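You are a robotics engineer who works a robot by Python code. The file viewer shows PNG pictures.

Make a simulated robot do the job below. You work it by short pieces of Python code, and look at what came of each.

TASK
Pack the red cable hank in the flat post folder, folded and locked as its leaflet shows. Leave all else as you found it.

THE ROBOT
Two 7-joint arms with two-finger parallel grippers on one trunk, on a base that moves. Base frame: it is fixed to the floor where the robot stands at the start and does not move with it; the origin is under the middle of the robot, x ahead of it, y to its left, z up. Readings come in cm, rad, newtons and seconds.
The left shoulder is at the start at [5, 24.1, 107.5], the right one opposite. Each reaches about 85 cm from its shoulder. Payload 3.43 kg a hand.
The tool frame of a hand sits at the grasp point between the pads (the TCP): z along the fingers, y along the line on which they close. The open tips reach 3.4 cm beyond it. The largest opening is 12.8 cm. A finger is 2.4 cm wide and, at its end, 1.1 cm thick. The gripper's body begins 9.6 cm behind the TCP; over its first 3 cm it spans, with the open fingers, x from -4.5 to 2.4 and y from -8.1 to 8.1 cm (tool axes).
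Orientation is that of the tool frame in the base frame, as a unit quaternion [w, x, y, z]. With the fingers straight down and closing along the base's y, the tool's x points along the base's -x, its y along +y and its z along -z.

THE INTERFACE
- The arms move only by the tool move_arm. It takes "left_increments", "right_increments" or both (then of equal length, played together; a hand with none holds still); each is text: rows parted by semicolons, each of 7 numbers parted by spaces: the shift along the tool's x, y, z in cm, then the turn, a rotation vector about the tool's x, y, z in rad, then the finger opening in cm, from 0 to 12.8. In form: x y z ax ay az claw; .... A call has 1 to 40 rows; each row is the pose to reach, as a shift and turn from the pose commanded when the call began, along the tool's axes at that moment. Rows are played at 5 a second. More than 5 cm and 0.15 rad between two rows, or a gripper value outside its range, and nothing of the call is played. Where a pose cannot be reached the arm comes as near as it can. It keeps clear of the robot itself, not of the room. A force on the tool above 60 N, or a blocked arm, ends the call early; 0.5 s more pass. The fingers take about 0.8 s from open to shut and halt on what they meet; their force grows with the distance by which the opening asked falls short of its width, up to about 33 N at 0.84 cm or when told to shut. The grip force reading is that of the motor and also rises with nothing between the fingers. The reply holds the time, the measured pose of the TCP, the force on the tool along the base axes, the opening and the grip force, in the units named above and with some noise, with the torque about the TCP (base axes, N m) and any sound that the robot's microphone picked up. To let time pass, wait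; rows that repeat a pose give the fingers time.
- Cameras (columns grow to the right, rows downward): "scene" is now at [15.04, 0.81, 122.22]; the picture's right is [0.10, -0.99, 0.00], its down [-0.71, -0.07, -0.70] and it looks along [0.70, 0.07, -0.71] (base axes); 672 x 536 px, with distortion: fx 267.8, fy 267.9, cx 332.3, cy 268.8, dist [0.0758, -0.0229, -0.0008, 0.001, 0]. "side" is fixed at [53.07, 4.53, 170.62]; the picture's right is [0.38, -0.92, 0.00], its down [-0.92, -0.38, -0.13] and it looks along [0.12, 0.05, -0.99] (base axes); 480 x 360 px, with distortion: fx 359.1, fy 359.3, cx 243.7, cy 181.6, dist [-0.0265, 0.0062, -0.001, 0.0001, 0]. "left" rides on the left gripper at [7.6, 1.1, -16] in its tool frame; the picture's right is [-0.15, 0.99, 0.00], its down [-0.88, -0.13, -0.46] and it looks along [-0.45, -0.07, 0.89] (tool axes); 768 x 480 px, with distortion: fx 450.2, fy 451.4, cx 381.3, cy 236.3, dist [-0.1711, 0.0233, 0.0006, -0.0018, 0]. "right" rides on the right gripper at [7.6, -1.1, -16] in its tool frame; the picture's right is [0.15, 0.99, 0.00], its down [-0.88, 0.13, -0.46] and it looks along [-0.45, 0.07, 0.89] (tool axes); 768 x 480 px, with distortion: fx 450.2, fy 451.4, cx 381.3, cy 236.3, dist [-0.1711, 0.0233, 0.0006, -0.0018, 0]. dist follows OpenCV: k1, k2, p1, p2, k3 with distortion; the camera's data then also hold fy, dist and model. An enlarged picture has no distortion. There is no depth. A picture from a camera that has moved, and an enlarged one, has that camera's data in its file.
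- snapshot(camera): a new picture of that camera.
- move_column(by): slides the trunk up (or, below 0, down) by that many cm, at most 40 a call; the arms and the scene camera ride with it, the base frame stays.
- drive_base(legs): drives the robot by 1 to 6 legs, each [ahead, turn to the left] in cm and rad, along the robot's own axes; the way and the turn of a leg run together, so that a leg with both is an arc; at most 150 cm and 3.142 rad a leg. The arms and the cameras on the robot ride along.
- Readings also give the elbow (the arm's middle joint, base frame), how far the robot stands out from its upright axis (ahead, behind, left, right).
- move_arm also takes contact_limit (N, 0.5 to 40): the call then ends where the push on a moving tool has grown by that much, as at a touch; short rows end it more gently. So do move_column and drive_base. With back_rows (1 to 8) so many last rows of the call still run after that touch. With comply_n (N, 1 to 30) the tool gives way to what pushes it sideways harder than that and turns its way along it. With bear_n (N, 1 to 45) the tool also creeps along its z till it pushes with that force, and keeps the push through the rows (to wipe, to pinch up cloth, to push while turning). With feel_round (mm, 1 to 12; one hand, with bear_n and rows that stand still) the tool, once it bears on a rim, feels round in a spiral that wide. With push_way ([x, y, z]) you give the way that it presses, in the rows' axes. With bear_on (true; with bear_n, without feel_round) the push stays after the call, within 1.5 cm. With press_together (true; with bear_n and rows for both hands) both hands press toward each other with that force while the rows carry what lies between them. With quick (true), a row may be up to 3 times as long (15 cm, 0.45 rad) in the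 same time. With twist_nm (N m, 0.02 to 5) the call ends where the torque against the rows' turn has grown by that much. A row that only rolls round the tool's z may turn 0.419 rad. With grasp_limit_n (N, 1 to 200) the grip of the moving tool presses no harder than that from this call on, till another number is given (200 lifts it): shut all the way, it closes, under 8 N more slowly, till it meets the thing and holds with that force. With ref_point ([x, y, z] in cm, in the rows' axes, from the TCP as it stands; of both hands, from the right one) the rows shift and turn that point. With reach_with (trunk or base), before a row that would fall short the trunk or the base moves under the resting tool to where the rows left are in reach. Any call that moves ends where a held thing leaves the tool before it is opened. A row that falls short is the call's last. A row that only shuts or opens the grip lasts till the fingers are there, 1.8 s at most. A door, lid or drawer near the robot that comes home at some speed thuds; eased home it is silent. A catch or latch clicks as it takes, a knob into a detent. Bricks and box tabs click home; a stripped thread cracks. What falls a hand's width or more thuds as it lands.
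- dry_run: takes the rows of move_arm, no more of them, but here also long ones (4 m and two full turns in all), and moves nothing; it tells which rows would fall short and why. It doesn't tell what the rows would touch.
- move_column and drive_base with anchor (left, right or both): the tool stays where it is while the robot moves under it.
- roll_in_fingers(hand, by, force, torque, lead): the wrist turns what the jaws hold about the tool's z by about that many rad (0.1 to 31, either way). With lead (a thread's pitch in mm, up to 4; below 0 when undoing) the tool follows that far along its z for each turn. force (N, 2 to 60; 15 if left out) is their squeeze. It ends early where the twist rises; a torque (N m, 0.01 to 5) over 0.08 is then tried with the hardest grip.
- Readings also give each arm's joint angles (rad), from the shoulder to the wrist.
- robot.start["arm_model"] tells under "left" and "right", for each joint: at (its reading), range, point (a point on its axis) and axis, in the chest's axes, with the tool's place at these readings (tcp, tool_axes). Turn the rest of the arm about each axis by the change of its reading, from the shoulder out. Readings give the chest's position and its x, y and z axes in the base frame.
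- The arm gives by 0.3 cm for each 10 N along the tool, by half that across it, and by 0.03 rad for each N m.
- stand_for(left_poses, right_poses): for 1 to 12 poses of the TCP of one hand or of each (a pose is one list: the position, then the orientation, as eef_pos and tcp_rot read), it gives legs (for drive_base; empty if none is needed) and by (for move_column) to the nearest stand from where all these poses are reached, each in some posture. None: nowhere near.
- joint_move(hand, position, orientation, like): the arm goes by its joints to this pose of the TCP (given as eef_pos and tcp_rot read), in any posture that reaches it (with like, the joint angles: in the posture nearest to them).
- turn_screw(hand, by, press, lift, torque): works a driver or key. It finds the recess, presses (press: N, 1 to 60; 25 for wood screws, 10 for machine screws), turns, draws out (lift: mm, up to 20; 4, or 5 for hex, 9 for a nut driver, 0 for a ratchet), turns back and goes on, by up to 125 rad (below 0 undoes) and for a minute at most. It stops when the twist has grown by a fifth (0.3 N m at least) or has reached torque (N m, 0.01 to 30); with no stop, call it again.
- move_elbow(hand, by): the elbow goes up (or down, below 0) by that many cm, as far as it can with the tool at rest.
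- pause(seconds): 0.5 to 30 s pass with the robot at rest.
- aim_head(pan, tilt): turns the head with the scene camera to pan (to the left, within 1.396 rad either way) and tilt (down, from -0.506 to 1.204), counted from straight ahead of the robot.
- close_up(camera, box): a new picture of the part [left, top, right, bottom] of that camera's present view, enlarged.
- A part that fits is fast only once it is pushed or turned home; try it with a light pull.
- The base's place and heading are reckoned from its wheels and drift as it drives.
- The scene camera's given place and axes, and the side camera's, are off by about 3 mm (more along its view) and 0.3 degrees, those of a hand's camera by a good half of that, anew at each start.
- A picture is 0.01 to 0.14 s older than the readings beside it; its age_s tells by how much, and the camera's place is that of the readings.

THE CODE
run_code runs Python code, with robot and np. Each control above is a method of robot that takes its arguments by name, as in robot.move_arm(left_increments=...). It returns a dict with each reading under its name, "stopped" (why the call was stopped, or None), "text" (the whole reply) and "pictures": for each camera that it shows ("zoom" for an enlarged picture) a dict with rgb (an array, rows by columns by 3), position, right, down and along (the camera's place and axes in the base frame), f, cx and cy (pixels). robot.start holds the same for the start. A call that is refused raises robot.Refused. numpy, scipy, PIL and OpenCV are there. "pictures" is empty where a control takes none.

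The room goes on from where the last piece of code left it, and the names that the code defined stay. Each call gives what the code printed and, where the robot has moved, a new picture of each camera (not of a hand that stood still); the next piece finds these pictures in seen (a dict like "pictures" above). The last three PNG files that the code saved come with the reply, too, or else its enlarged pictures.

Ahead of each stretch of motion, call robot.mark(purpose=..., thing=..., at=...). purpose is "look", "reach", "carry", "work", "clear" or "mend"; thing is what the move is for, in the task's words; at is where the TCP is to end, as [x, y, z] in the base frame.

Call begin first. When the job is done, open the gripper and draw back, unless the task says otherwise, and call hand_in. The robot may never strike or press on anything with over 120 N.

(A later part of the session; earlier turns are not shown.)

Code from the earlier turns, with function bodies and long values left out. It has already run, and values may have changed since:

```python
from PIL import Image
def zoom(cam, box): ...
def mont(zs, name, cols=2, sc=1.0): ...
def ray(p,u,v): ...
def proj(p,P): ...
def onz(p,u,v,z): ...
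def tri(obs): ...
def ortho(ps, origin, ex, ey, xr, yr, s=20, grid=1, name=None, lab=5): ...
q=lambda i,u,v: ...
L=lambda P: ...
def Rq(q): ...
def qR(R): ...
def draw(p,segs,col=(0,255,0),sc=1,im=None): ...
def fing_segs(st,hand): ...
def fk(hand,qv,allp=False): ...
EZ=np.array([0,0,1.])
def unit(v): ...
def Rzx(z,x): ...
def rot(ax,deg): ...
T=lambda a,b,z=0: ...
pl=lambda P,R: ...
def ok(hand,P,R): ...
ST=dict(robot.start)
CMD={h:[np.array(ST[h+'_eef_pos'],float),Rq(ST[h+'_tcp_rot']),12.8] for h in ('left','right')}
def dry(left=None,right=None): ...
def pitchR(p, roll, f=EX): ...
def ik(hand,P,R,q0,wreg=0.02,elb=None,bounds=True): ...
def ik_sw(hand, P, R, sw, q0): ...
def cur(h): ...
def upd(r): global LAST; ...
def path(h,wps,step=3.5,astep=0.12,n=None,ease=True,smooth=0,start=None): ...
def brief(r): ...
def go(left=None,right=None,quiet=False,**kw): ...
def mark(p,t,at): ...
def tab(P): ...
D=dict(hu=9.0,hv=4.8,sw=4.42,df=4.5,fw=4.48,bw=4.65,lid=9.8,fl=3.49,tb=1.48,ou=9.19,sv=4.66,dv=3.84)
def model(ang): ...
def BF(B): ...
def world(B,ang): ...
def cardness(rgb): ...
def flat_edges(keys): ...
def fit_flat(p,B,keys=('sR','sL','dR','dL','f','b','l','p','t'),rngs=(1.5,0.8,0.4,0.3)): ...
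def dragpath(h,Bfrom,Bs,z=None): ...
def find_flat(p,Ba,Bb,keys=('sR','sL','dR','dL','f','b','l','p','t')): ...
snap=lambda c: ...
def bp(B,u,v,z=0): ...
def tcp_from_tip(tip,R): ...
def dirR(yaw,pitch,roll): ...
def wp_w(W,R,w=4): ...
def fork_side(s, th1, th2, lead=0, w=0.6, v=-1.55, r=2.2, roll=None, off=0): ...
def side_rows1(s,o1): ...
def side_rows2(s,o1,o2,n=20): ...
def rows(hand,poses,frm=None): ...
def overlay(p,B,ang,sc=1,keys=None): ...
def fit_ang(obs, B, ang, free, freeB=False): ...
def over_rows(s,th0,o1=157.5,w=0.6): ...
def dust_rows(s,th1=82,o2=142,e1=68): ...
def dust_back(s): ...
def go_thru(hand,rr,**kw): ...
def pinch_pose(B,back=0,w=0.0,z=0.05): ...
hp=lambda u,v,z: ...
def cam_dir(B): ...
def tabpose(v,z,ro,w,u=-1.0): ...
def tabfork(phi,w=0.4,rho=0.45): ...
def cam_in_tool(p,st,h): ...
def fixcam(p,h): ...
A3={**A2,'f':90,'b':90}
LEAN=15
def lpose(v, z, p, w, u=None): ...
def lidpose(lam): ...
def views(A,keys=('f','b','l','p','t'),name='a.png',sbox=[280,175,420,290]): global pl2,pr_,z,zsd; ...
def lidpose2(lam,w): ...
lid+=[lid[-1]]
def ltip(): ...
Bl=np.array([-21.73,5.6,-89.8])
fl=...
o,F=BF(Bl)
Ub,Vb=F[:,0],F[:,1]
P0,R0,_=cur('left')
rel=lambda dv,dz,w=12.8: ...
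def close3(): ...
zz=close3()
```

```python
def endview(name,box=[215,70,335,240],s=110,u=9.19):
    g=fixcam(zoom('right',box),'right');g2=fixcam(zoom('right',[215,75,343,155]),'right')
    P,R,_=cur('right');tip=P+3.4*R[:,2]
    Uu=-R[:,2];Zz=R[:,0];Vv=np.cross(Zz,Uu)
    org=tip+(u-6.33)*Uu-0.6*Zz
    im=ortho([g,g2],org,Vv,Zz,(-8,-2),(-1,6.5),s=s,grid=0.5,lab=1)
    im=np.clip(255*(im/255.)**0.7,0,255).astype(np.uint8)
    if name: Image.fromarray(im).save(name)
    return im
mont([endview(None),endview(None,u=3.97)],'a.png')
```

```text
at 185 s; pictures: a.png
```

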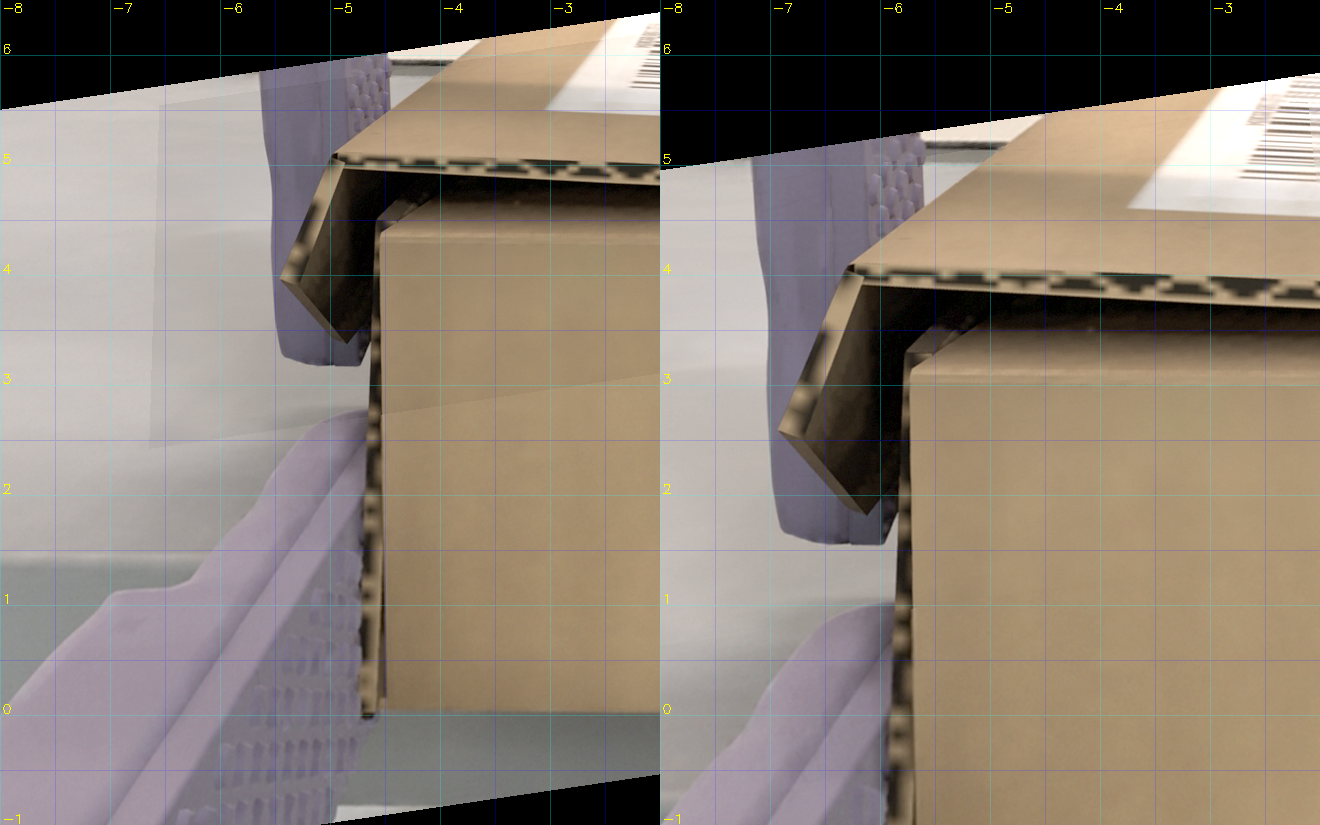

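```python
P0,R0,_=cur('left')
go(left=[rel(*x) for x in ((0.08,-0.1),(0.2,-0.19),(0.35,-0.26),(0.5,-0.32),(0.68,-0.39),(0.86,-0.45),(1.02,-0.5),(1.02,-0.5),(1.02,-0.5))],contact_limit=5)
print(ltip())
mont([endview(None),endview(None,u=3.97)],'a.png')
zz=close3()
```

```text
t 187.1 stopped: None
  > left joints allow a turn about the tool's z of: [1.047, -5.061]
  l [55.43, 1.88, 84.2] F [0.3, 1.8, 0.2] M [0.09, -0.01, -0.07] w 12.81 0.2 q [ 1.61 -0.01 -1.69  0.88 -1.71  1.41 -1.96]
  r [47.53, 0.77, 80.78] F [-0.3, -1.3, 5.7] M [0.04, -0.19, -0.08] w 9.69 17.4 q [ 0.82  0.39 -1.61  1.74 -0.83 -1.17 -1.37]
[ 0.87 -5.1   0.57]
at 187 s; pictures: scene, left, side, a.png, b.png
```

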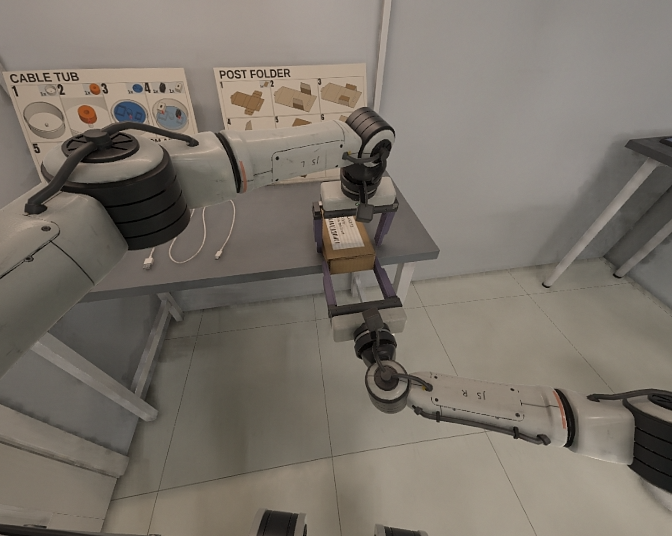

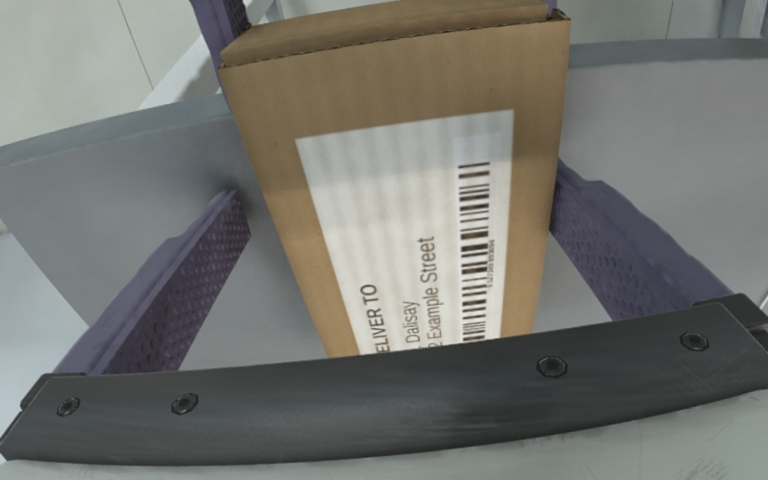

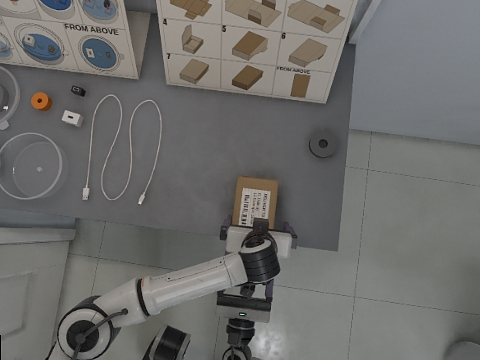

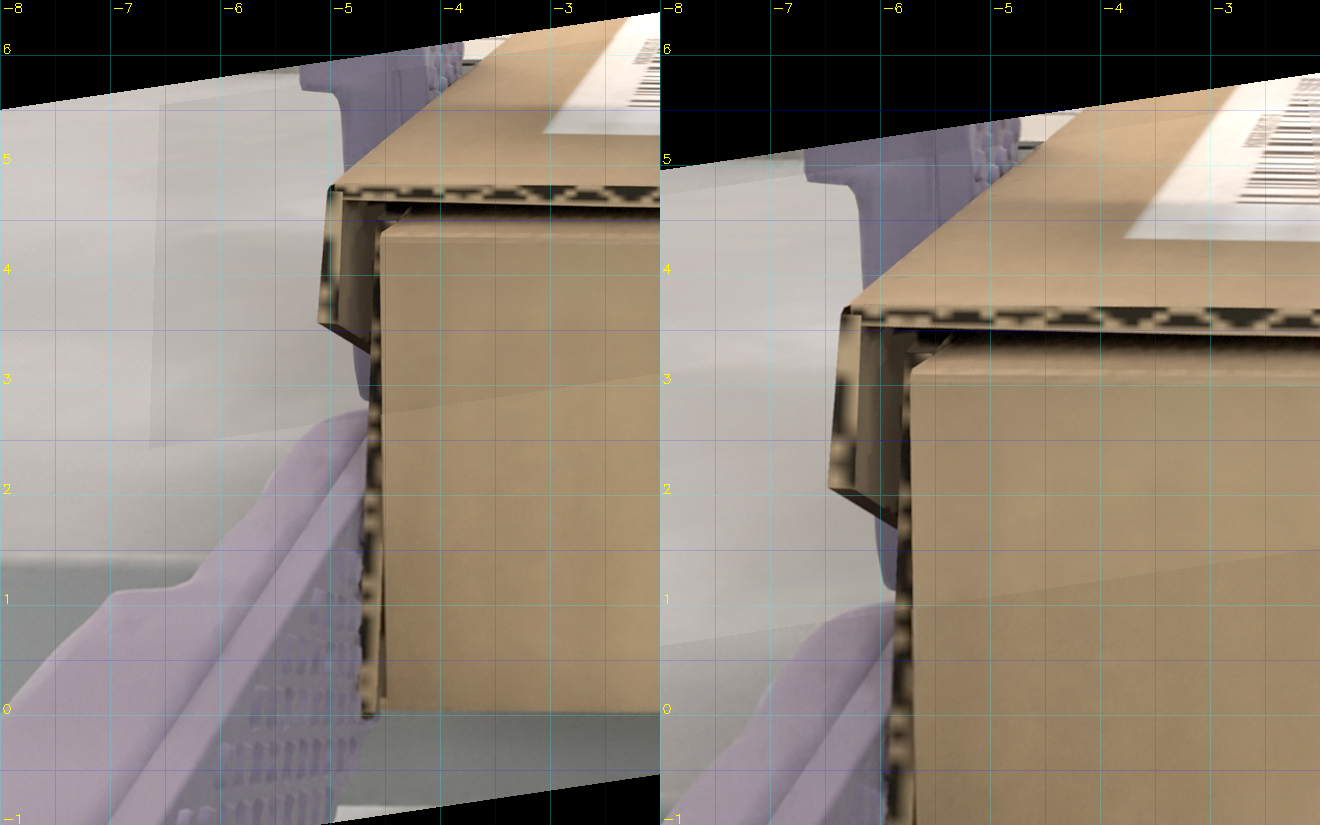

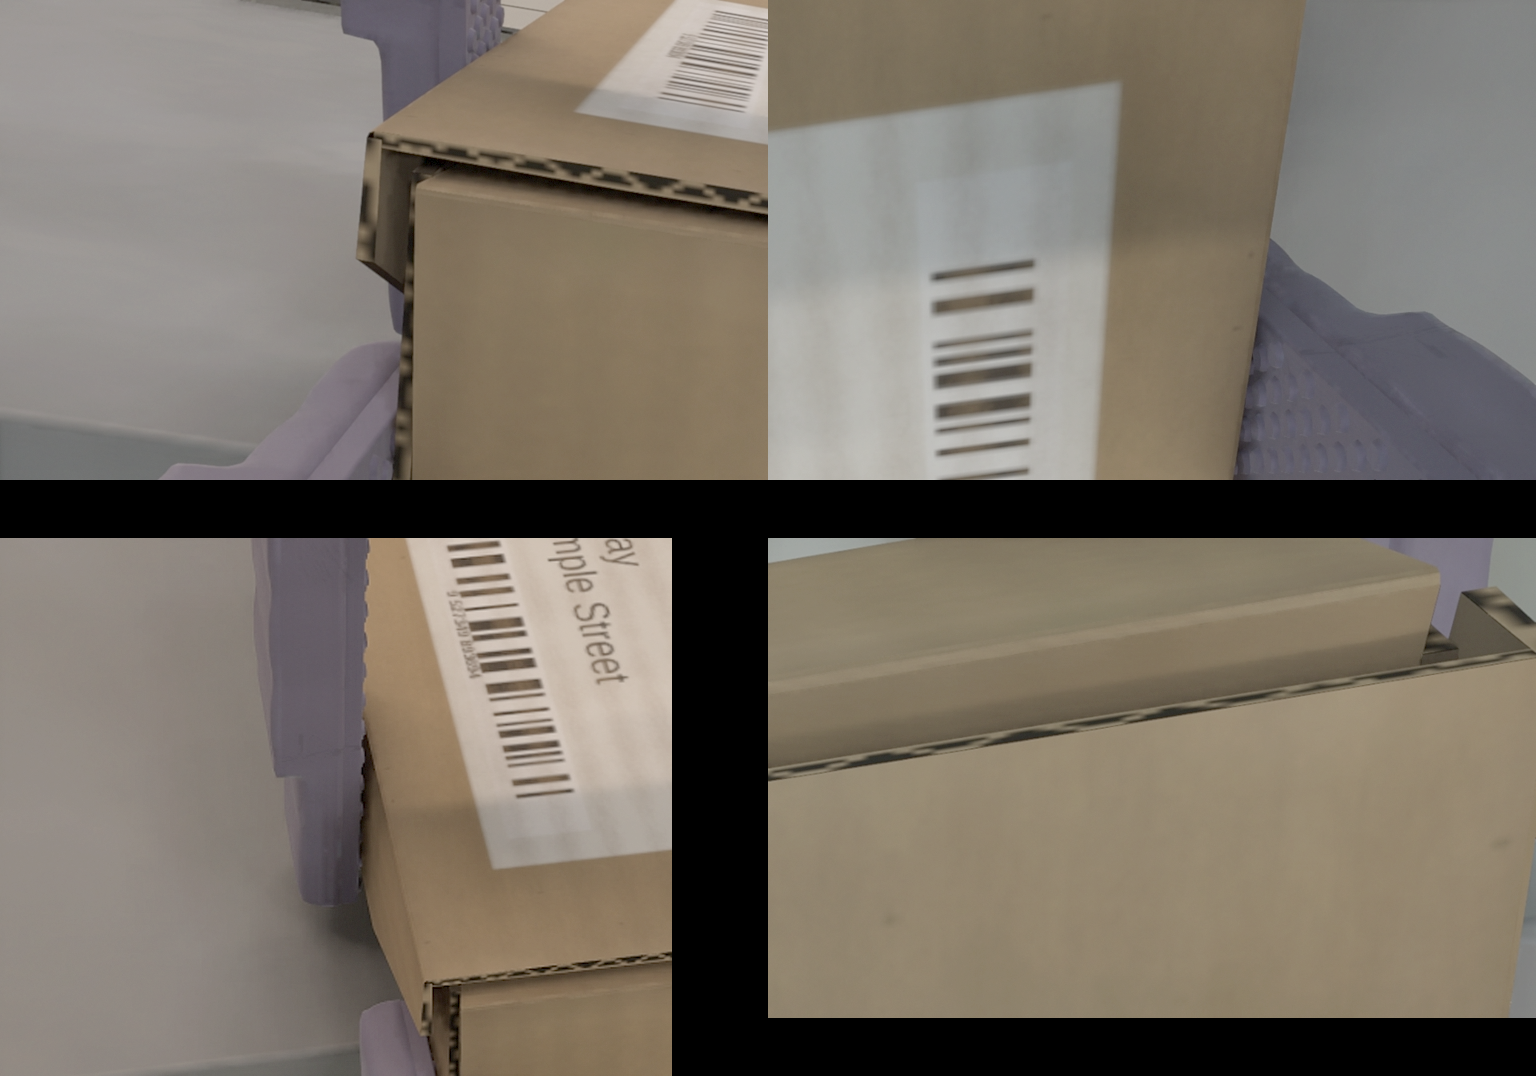

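```python
t0=ltip();c0=lpose(t0[1],t0[2],90,12.8,u=t0[0]);P0,R0,_=cur('left')
def lrel(dv,dz,p):
    P,R,w=lpose(t0[1]+dv,t0[2]+dz,p,12.8,u=t0[0]);return (P0+P-c0[0],R@c0[1].T@R0,w)
go(left=[lrel(*x) for x in ((0.12,-0.02,88.5),(0.25,-0.05,87),(0.38,-0.07,86),(0.5,-0.08,85.5),(0.62,-0.08,85.5),(0.74,-0.08,85.5),(0.86,-0.08,85.5),(0.86,-0.08,85.5),(0.86,-0.08,85.5))],contact_limit=6)
print(ltip());print(LAST['text'][-400:])
mont([endview(None),endview(None,u=3.97)],'a.png')
```

```text
t 189.1 stopped: None
  > left joints allow a turn about the tool's z of: [1.047, -4.887]
  > heard: click
  l [55.54, 1.5, 84.54] F [-0.6, 6.2, 1.1] M [0.17, 0.02, -0.13] w 12.81 0.2 q [ 1.61  0.05 -1.66  0.95 -1.71  1.36 -1.93]
  r [47.63, 0.61, 80.7] F [-0.6, -4.7, 4.9] M [0.02, -0.16, -0.25] w 9.69 17.7 q [ 0.82  0.39 -1.61  1.74 -0.83 -1.18 -1.38]
[ 0.91 -4.44  0.43]
8, -1.375]
right_elbow: [19.26, -34.1, 87.18]
left joints allow a turn about the tool's z of: [1.047, -4.887]
trunk travel left (down, up): [-24.6, 15.5]
robot x, y, heading: [-7.36, -0.1, -0.003]
stands out: [66.6, 28.0, 30.2, 39.6]
chest position: [-7.1, -0.06, 107.42]
chest axes: [[1.0, -0.0013, 0.0006], [0.0013, 1.0, -0.0001], [-0.0006, 0.0001, 1.0]]
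head pan, tilt: [0.099, 0.796]
heard: click
at 189 s; pictures: scene, left, side, a.png
```

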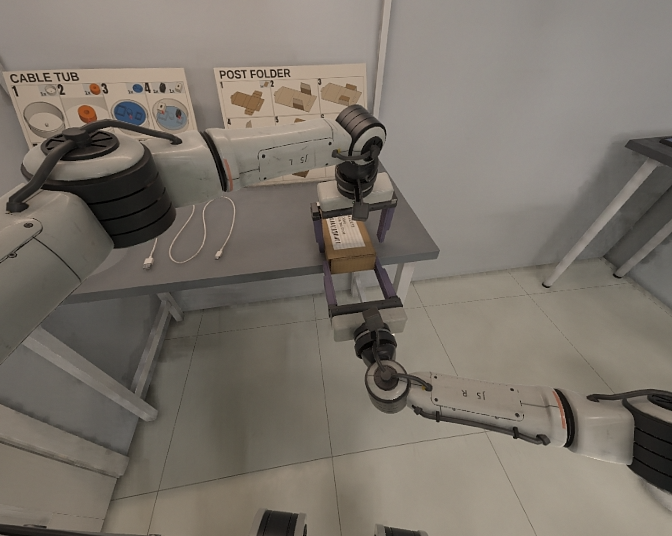

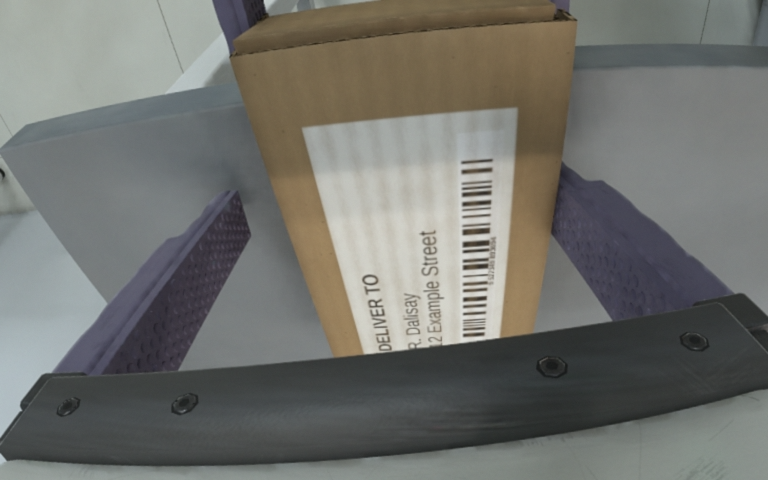

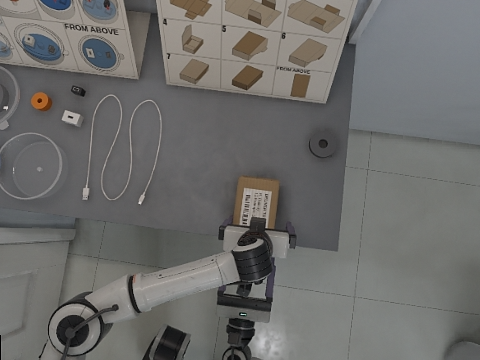

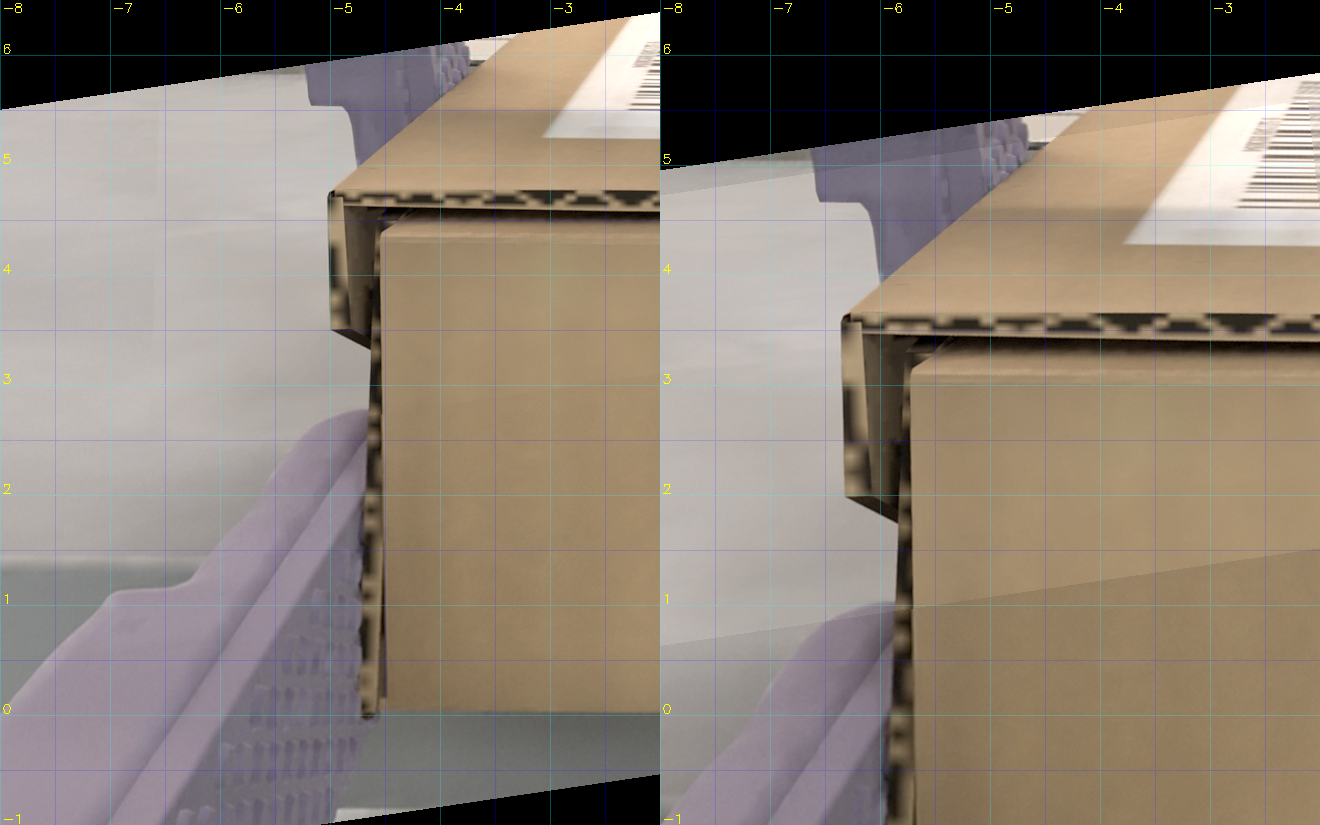

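```python
pl_=path('left',[lpose(-6.3,1.0,88,12.8),lpose(-6.3,6.5,85,12.8,u=0)],step=1.3,smooth=1)
print(dry(left=pl_))
mark('clear','flat post folder',pl_[-1][0])
go(left=pl_)
A4={'sL':82,'dL':98,'sR':82,'dR':98,'f':90,'b':90,'l':90,'p':90,'t':90}
zsd=zoom('side',[222,165,302,225]);zl=fixcam(snap('left'),'left')
o,F=BF(Bl)
a=ortho([zsd],o+4.55*EZ,F[:,1],-F[:,0],(-7,7),(3,13),s=50,grid=1)
mont([endview(None),a],'a.png')
```

```text
every row is in reach
t 191.9 stopped: None
  > left joints allow a turn about the tool's z of: [0.873, -4.887]
  l [55.91, 3.52, 90.64] F [-0.3, -0.5, 0.5] M [-0.02, -0.01, 0.0] w 12.8 0.1 q [ 1.7   0.11 -1.61  0.98 -1.65  1.44 -1.98]
  r [47.61, 0.75, 80.77] F [0.4, -2.3, 4.9] M [0.03, -0.17, -0.05] w 9.69 17.7 q [ 0.82  0.39 -1.61  1.74 -0.83 -1.17 -1.37]
at 192 s; pictures: scene, right, left, side, a.png
```

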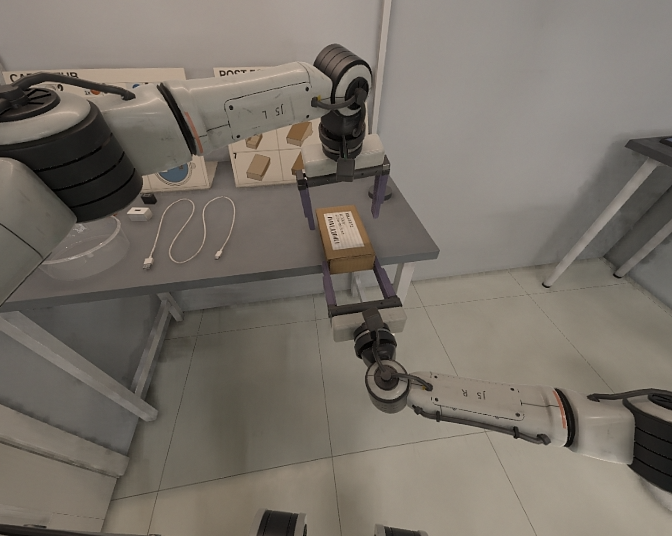

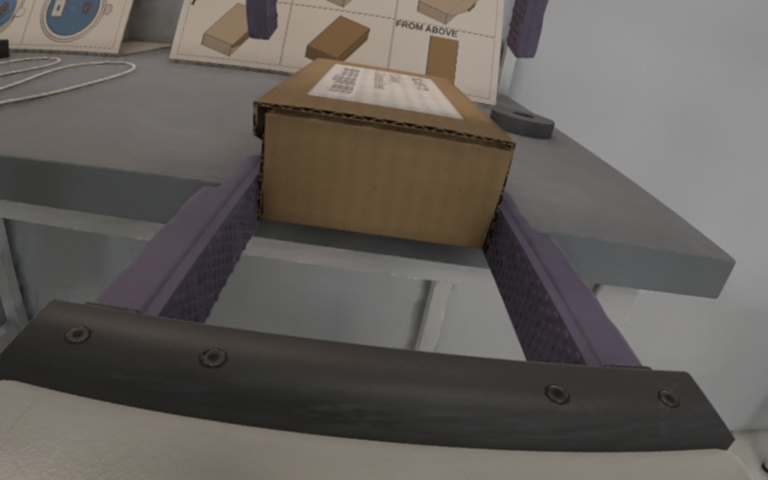

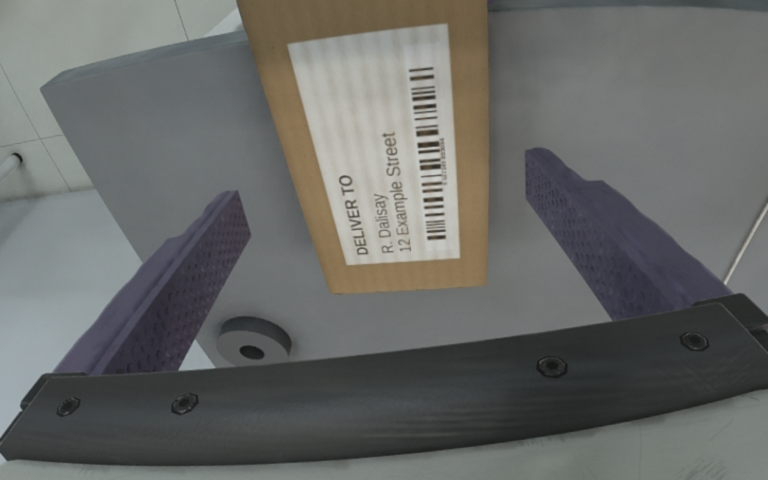

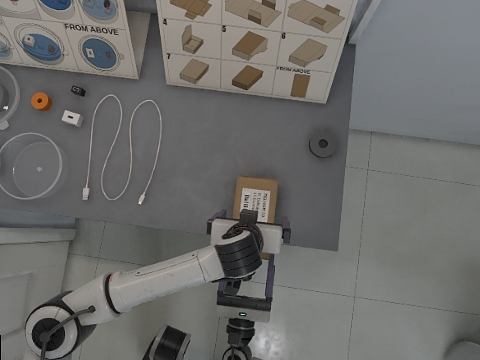

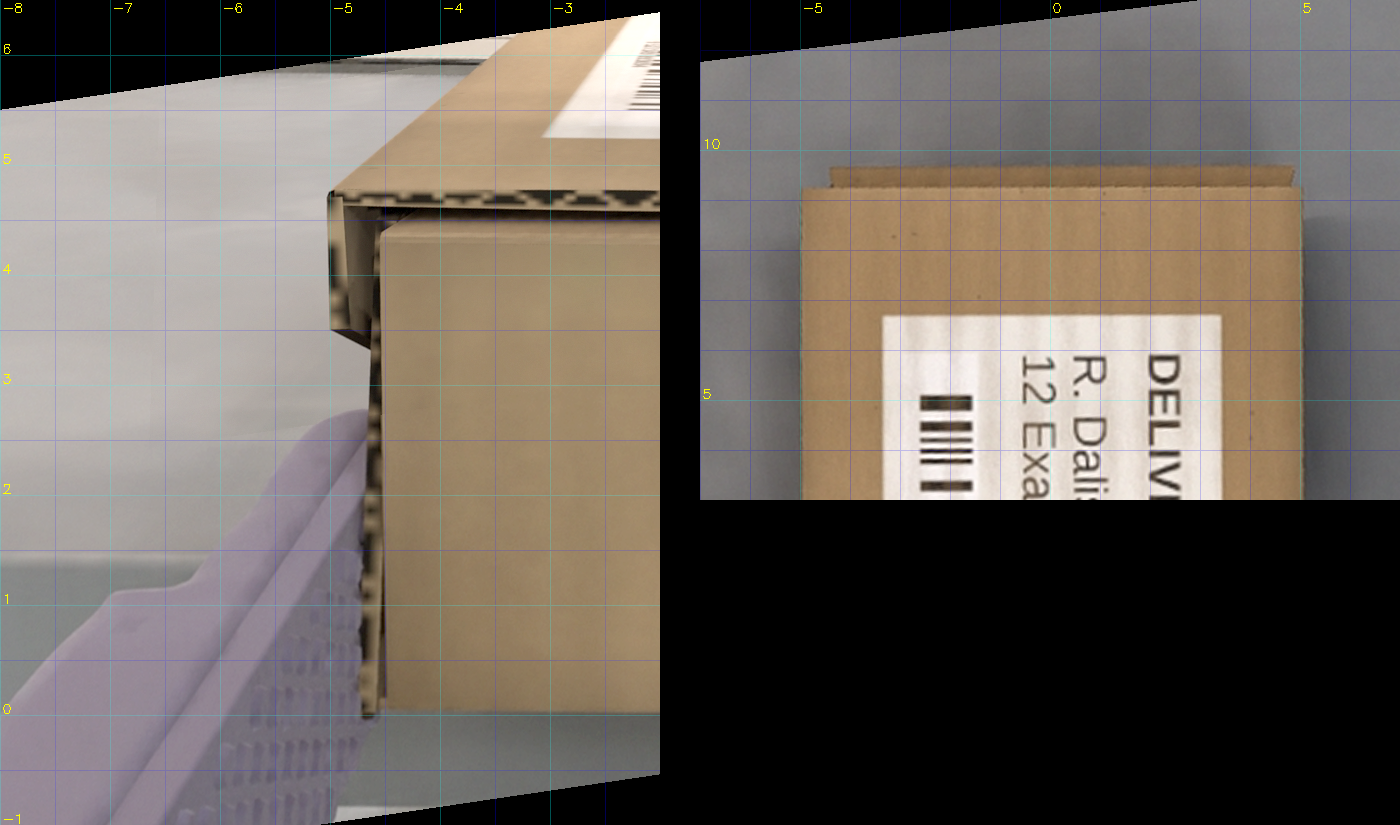

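```python
for ln in (6,9,12,15):
    LEAN=ln
    wps=[lpose(0.5,8,55,0,u=-7),lpose(1.5,7,42,0,u=-11.7),lpose(2.0,3.6,42,0,u=-11.55)]
    t=dry(left=wps);print(ln,t[:120],np.linalg.norm(wps[-1][0]-23.6*wps[-1][1][:,2]-np.array(ST['chest position'])-[5,24.1,0]))
```

```text
6 left hand would fall short: row 2, 3 (row 2: the arm is stretched; short by 1.9 cm and 0.087 rad; no clear posture reach 62.709208893802824
9 left hand would fall short: row 3 (row 3: the arm is stretched; short by 2.3 cm and 0.0 rad; the last pose is in reach w 61.4057294646602
12 every row is in reach 60.13870249002031
15 every row is in reach 58.91387724763207
at 192 s; pictures: scene, side
```

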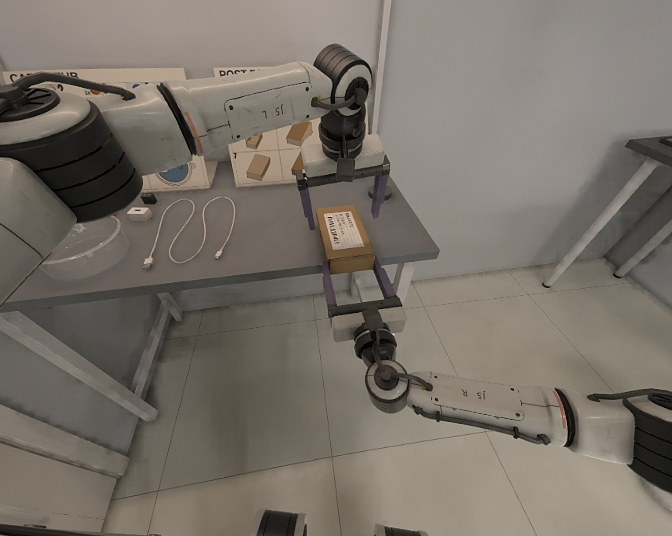

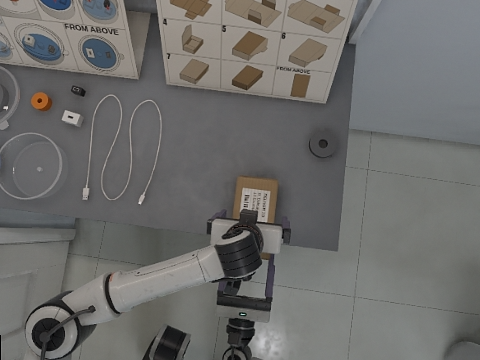

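```python
LEAN=14
wps=[lpose(0.5,8.5,62,0,u=-6.5),lpose(1.5,7,44,0,u=-11.7),lpose(2.0,3.6,42,0,u=-11.75)]
pl_=[(P,R,0.0) for P,R,w in path('left',wps,step=1.5,astep=0.07,smooth=1)]
Be=np.array([-21.7,5.6,-89.8]);B2=Be
P0,R0,_=cur('right')
print(dry(left=pl_))
mark('reach','far end wall of the folder',pl_[-1][0])
go(left=pl_)
mark('clear','flat post folder',P0-4.5*R0[:,2])
go(right=[(P0,R0,10.4),(P0,R0,11.0),(P0,R0,11.6),(P0,R0,11.6)])
rr=path('right',[tabpose(0,0.8,90,11.6,u=11),tabpose(0,3.0,90,7,u=11.2),tabpose(0,3.8,90,4.5,u=10.5)],step=1.2,smooth=1)
print(dry(right=rr))
mark('reach','near end wall of the folder',rr[-1][0])
go(right=rr)
views(A4,keys=())
print(ltip(),(cur('right')[0]+3.4*cur('right')[1][:,2]-BF(B2)[0])@BF(B2)[1])
```

```text
every row is in reach
t 195.4 stopped: None
  > left joints allow a turn about the tool's z of: [0.349, -5.76]
  l [67.25, 7.02, 86.18] F [-0.3, 0.7, 0.7] M [-0.01, 0.0, 0.02] w 0.02 25.6 q [ 1.36  0.24 -1.2   0.59 -1.32  0.93 -2.66]
  r [47.58, 0.79, 80.77] F [-0.9, -0.6, 4.5] M [0.05, -0.12, -0.04] w 9.69 17.9 q [ 0.82  0.39 -1.61  1.74 -0.83 -1.17 -1.37]
t 197.8 stopped: None
  > right joints allow a turn about the tool's z of: [4.014, -2.269]
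  l [67.28, 7.05, 86.14] F [0.1, 0.9, -0.8] M [0.0, 0.0, 0.01] w 0.02 25.9 q [ 1.36  0.24 -1.2   0.59 -1.32  0.93 -2.66]
  r [47.35, 0.96, 80.58] F [-0.3, -0.1, 0.0] M [-0.02, -0.01, 0.0] w 11.59 0.0 q [ 0.82  0.39 -1.61  1.75 -0.83 -1.17 -1.38]
every row is in reach
t 200.1 stopped: None
  > right joints allow a turn about the tool's z of: [3.84, -2.269]
  l [67.28, 7.05, 86.13] F [0.6, 0.7, 0.3] M [0.04, -0.02, 0.01] w 0.02 26.2 q [ 1.36  0.24 -1.2   0.59 -1.32  0.93 -2.66]
  r [43.64, -0.12, 83.87] F [-0.2, -0.4, 0.1] M [0.08, 0.01, 0.0] w 7.09 0.0 q [ 0.8   0.46 -1.6   1.96 -0.81 -1.27 -1.5 ]
[-11.87   1.97   3.54] [10.26  0.1   3.73]
at 201 s; pictures: scene, right, left, side, a.png
```

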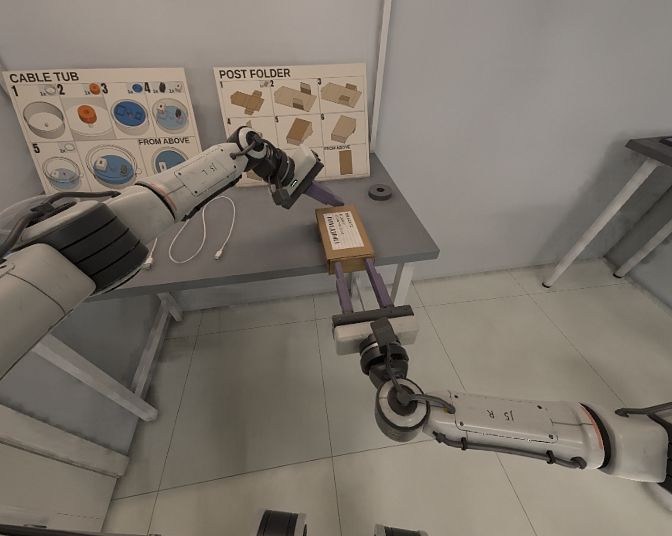

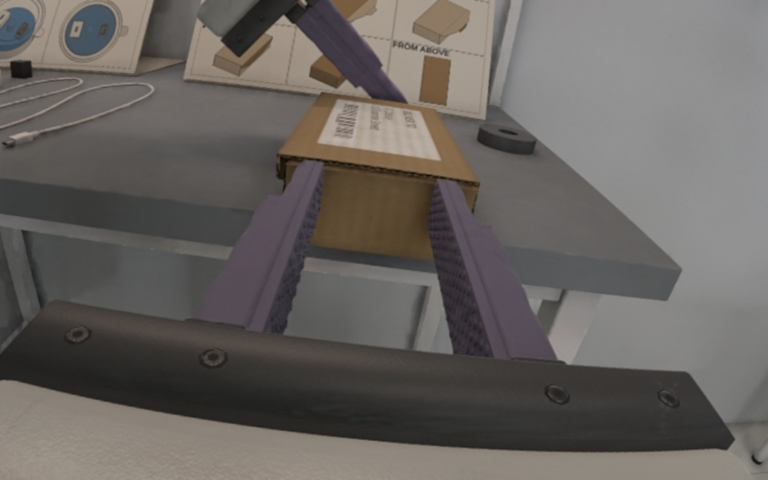

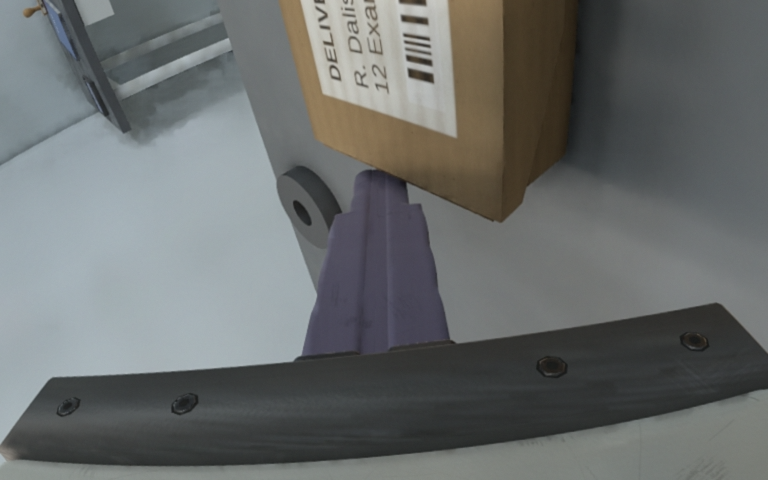

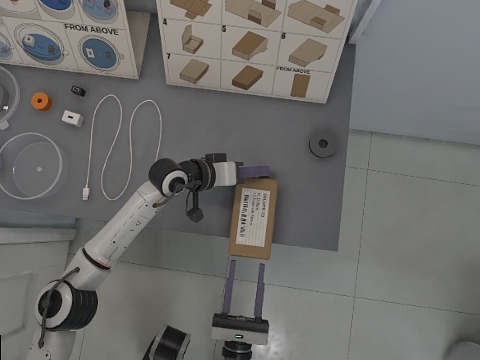

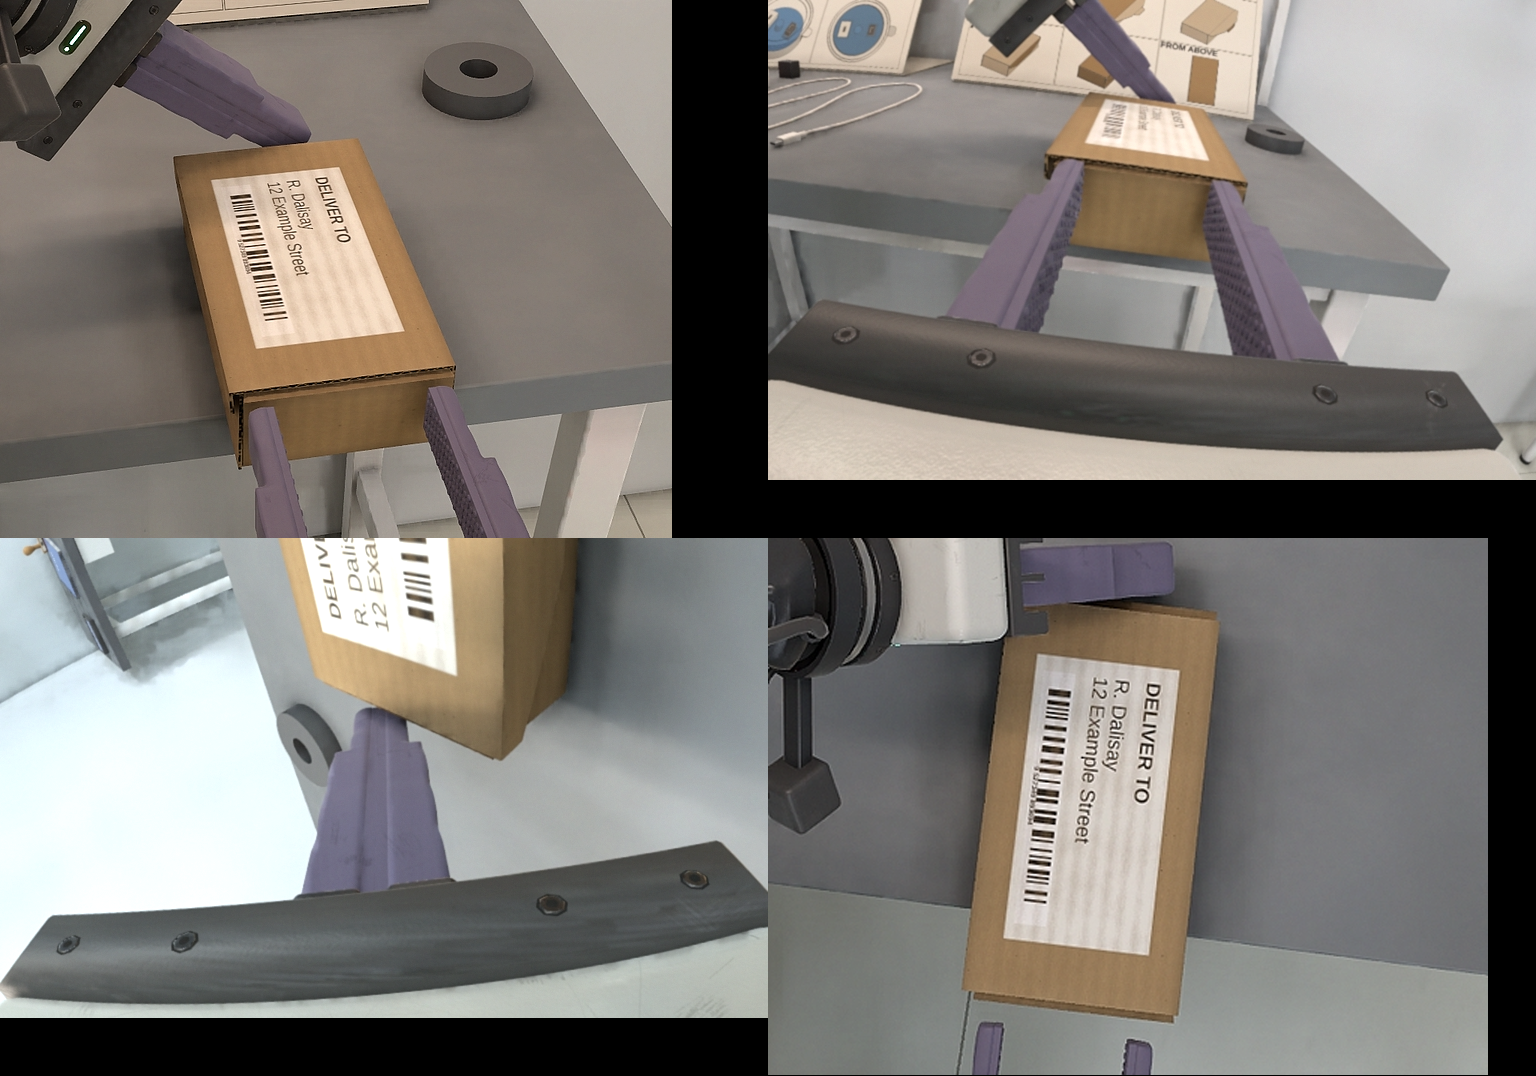

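```python
CMD['right'][2]=5.0
rr=[tabpose(0,3.8,90,5.0,u=u) for u in np.arange(10.05,7.7,-0.2)]
mark('work','end walls of the folder',tabpose(0,3.8,90,5.0,u=8.4)[0])
go(right=rr,contact_limit=3.5)
views(A4,keys=())
print(ltip(),(cur('right')[0]+3.4*cur('right')[1][:,2]-BF(B2)[0])@BF(B2)[1])
o,F=BF(Be)
ortho([zoom('side',[215,165,295,225]),zoom('side',[212,215,292,275])],o+4.55*EZ,F[:,1],-F[:,0],(-8,8),(-11,13),s=40,grid=1,name='b.png');
```

```text
t 203.8 stopped: stopped in row 12 (right hand): the force on the tool changed by as much as was asked; the commanded pose now lies on the row's line, as far along as the tool got
  > right joints allow a turn about the tool's z of: [3.665, -2.269]
  > stopped in row 12 (right hand): the force on the tool changed by as much as was asked; the commanded pose now lies on the row's line, as far along as the tool got
  l [67.2, 7.12, 86.09] F [1.3, -0.5, -0.3] M [-0.03, -0.01, -0.02] w 0.02 25.5 q [ 1.36  0.23 -1.2   0.58 -1.32  0.93 -2.67]
  r [45.6, 0.45, 84.07] F [-0.3, 0.4, -0.1] M [0.01, 0.0, -0.01] w 5.0 0.0 q [ 0.83  0.44 -1.59  1.9  -0.77 -1.22 -1.48]
[-11.81   1.89   3.5 ] [8.21 0.04 3.92]
at 204 s; pictures: scene, right, side, a.png, b.png
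```

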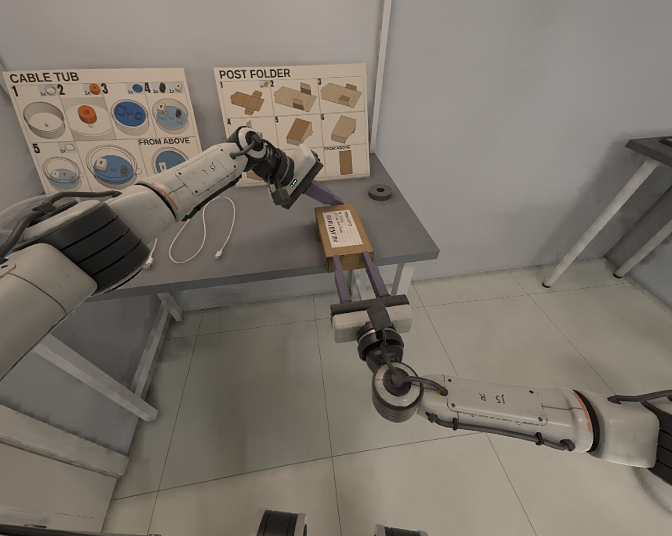

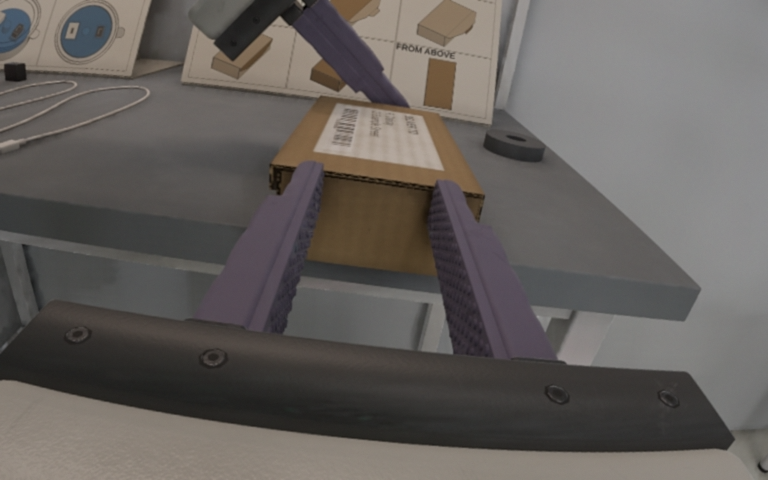

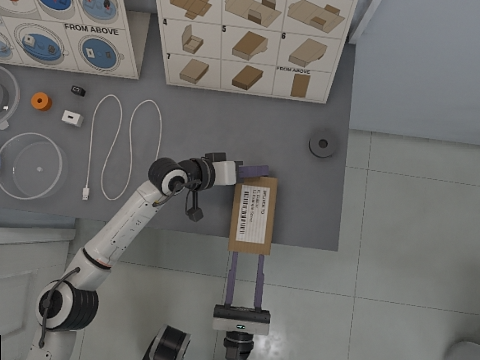

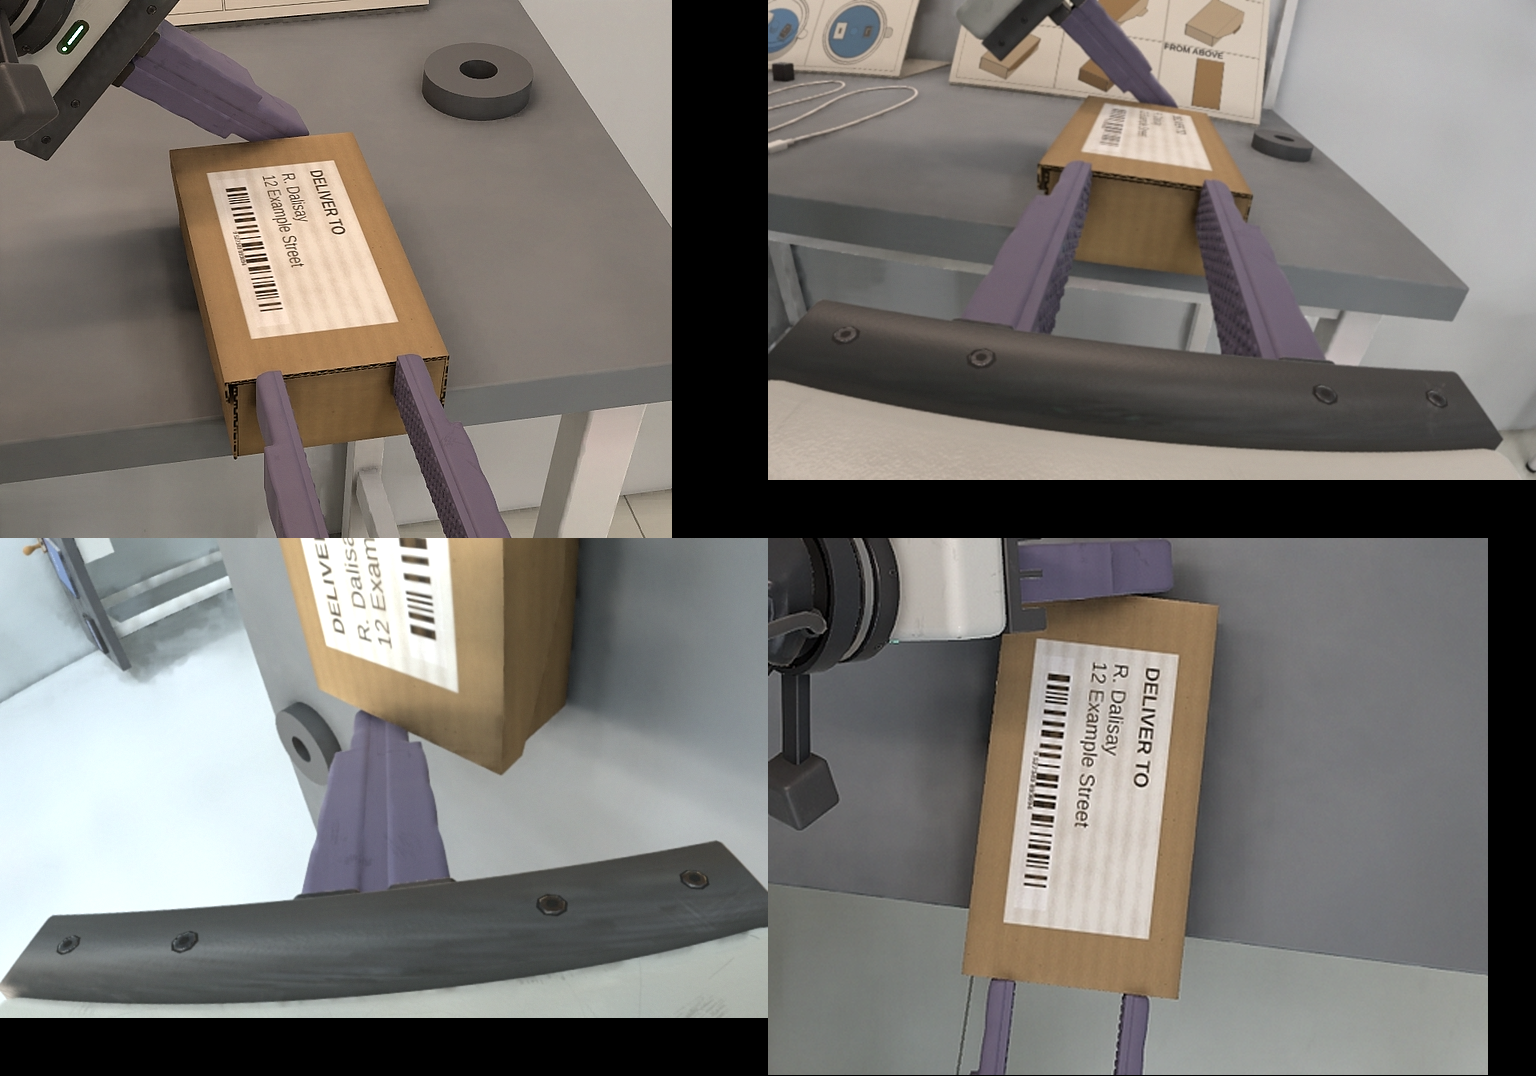

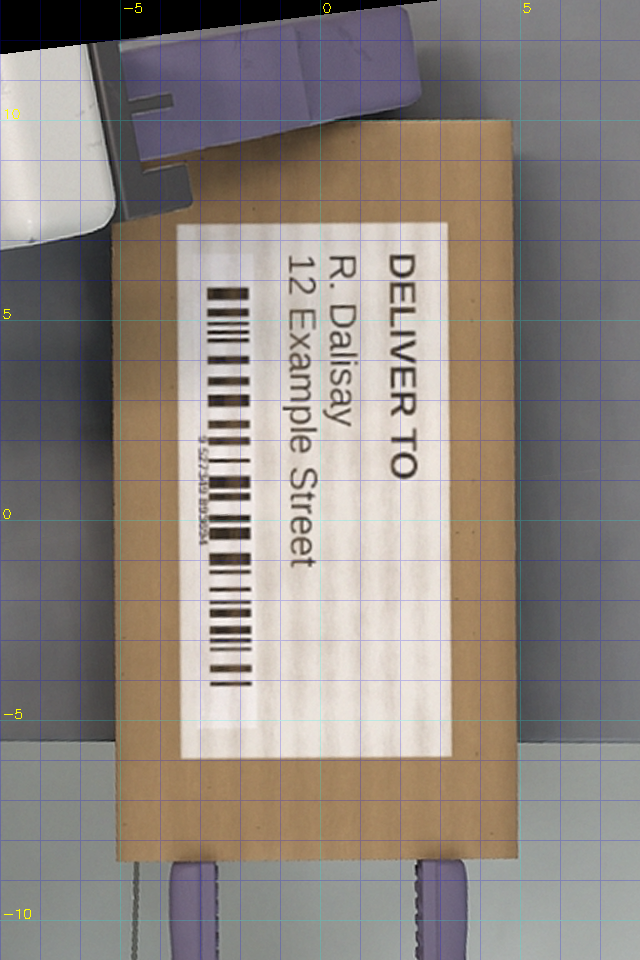

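```python
print(cur('left')); print(cur('right'))
print(lpose(1.9,3.5,42,0,u=-11.8)); print(tabpose(0,3.9,90,5,u=8.2))
```

```text
[array([67.2 ,  7.12, 86.09]), array([[-0.89, -0.17,  0.43],
       [-0.43,  0.64, -0.63],
       [-0.17, -0.75, -0.64]]), 0.0]
[array([45.6 ,  0.45, 84.07]), array([[ 0.  ,  0.27,  0.96],
       [ 0.  , -0.96,  0.27],
       [ 1.  ,  0.  ,  0.  ]]), 5.0]
(array([67.15,  7.28, 86.01]), array([[-0.89, -0.18,  0.43],
       [-0.43,  0.64, -0.63],
       [-0.16, -0.74, -0.65]]), 0)
(array([45.6 ,  0.51, 84.05]), array([[ 0.  ,  0.27,  0.96],
       [-0.  , -0.96,  0.27],
       [ 1.  , -0.  ,  0.  ]]), 5)
at 204 s; pictures: none, as the robot has not moved
```

```python
views(A4,keys=())
Pl,Rl,_=cur('left')
w1=lpose(1.9,4.2,42,0,u=-12.2)
w2=lpose(1,8.5,45,0,u=-12.0)
Rend=w2[1]
Pend=T(-38,12,18)
print(tab(Pl),tab(w1[0]),tab(w2[0]),Pend)
L=path('left',[w1,w2,(Pend,Rend,12.8)],step=2.5,smooth=1)
print(len(L));print(dry(left=L))
Rr=path('right',[tabpose(0,3.8,90,5.0,u=3)],step=0.6)
print(dry(right=Rr))
```

```text
[-22.34  16.58   6.02] [-22.5   16.97   6.64] [-23.27  16.77  11.08] [58.65 21.02 98.07]
11
every row is in reach
every row is in reach
at 204 s; pictures: scene, side, a.png
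```

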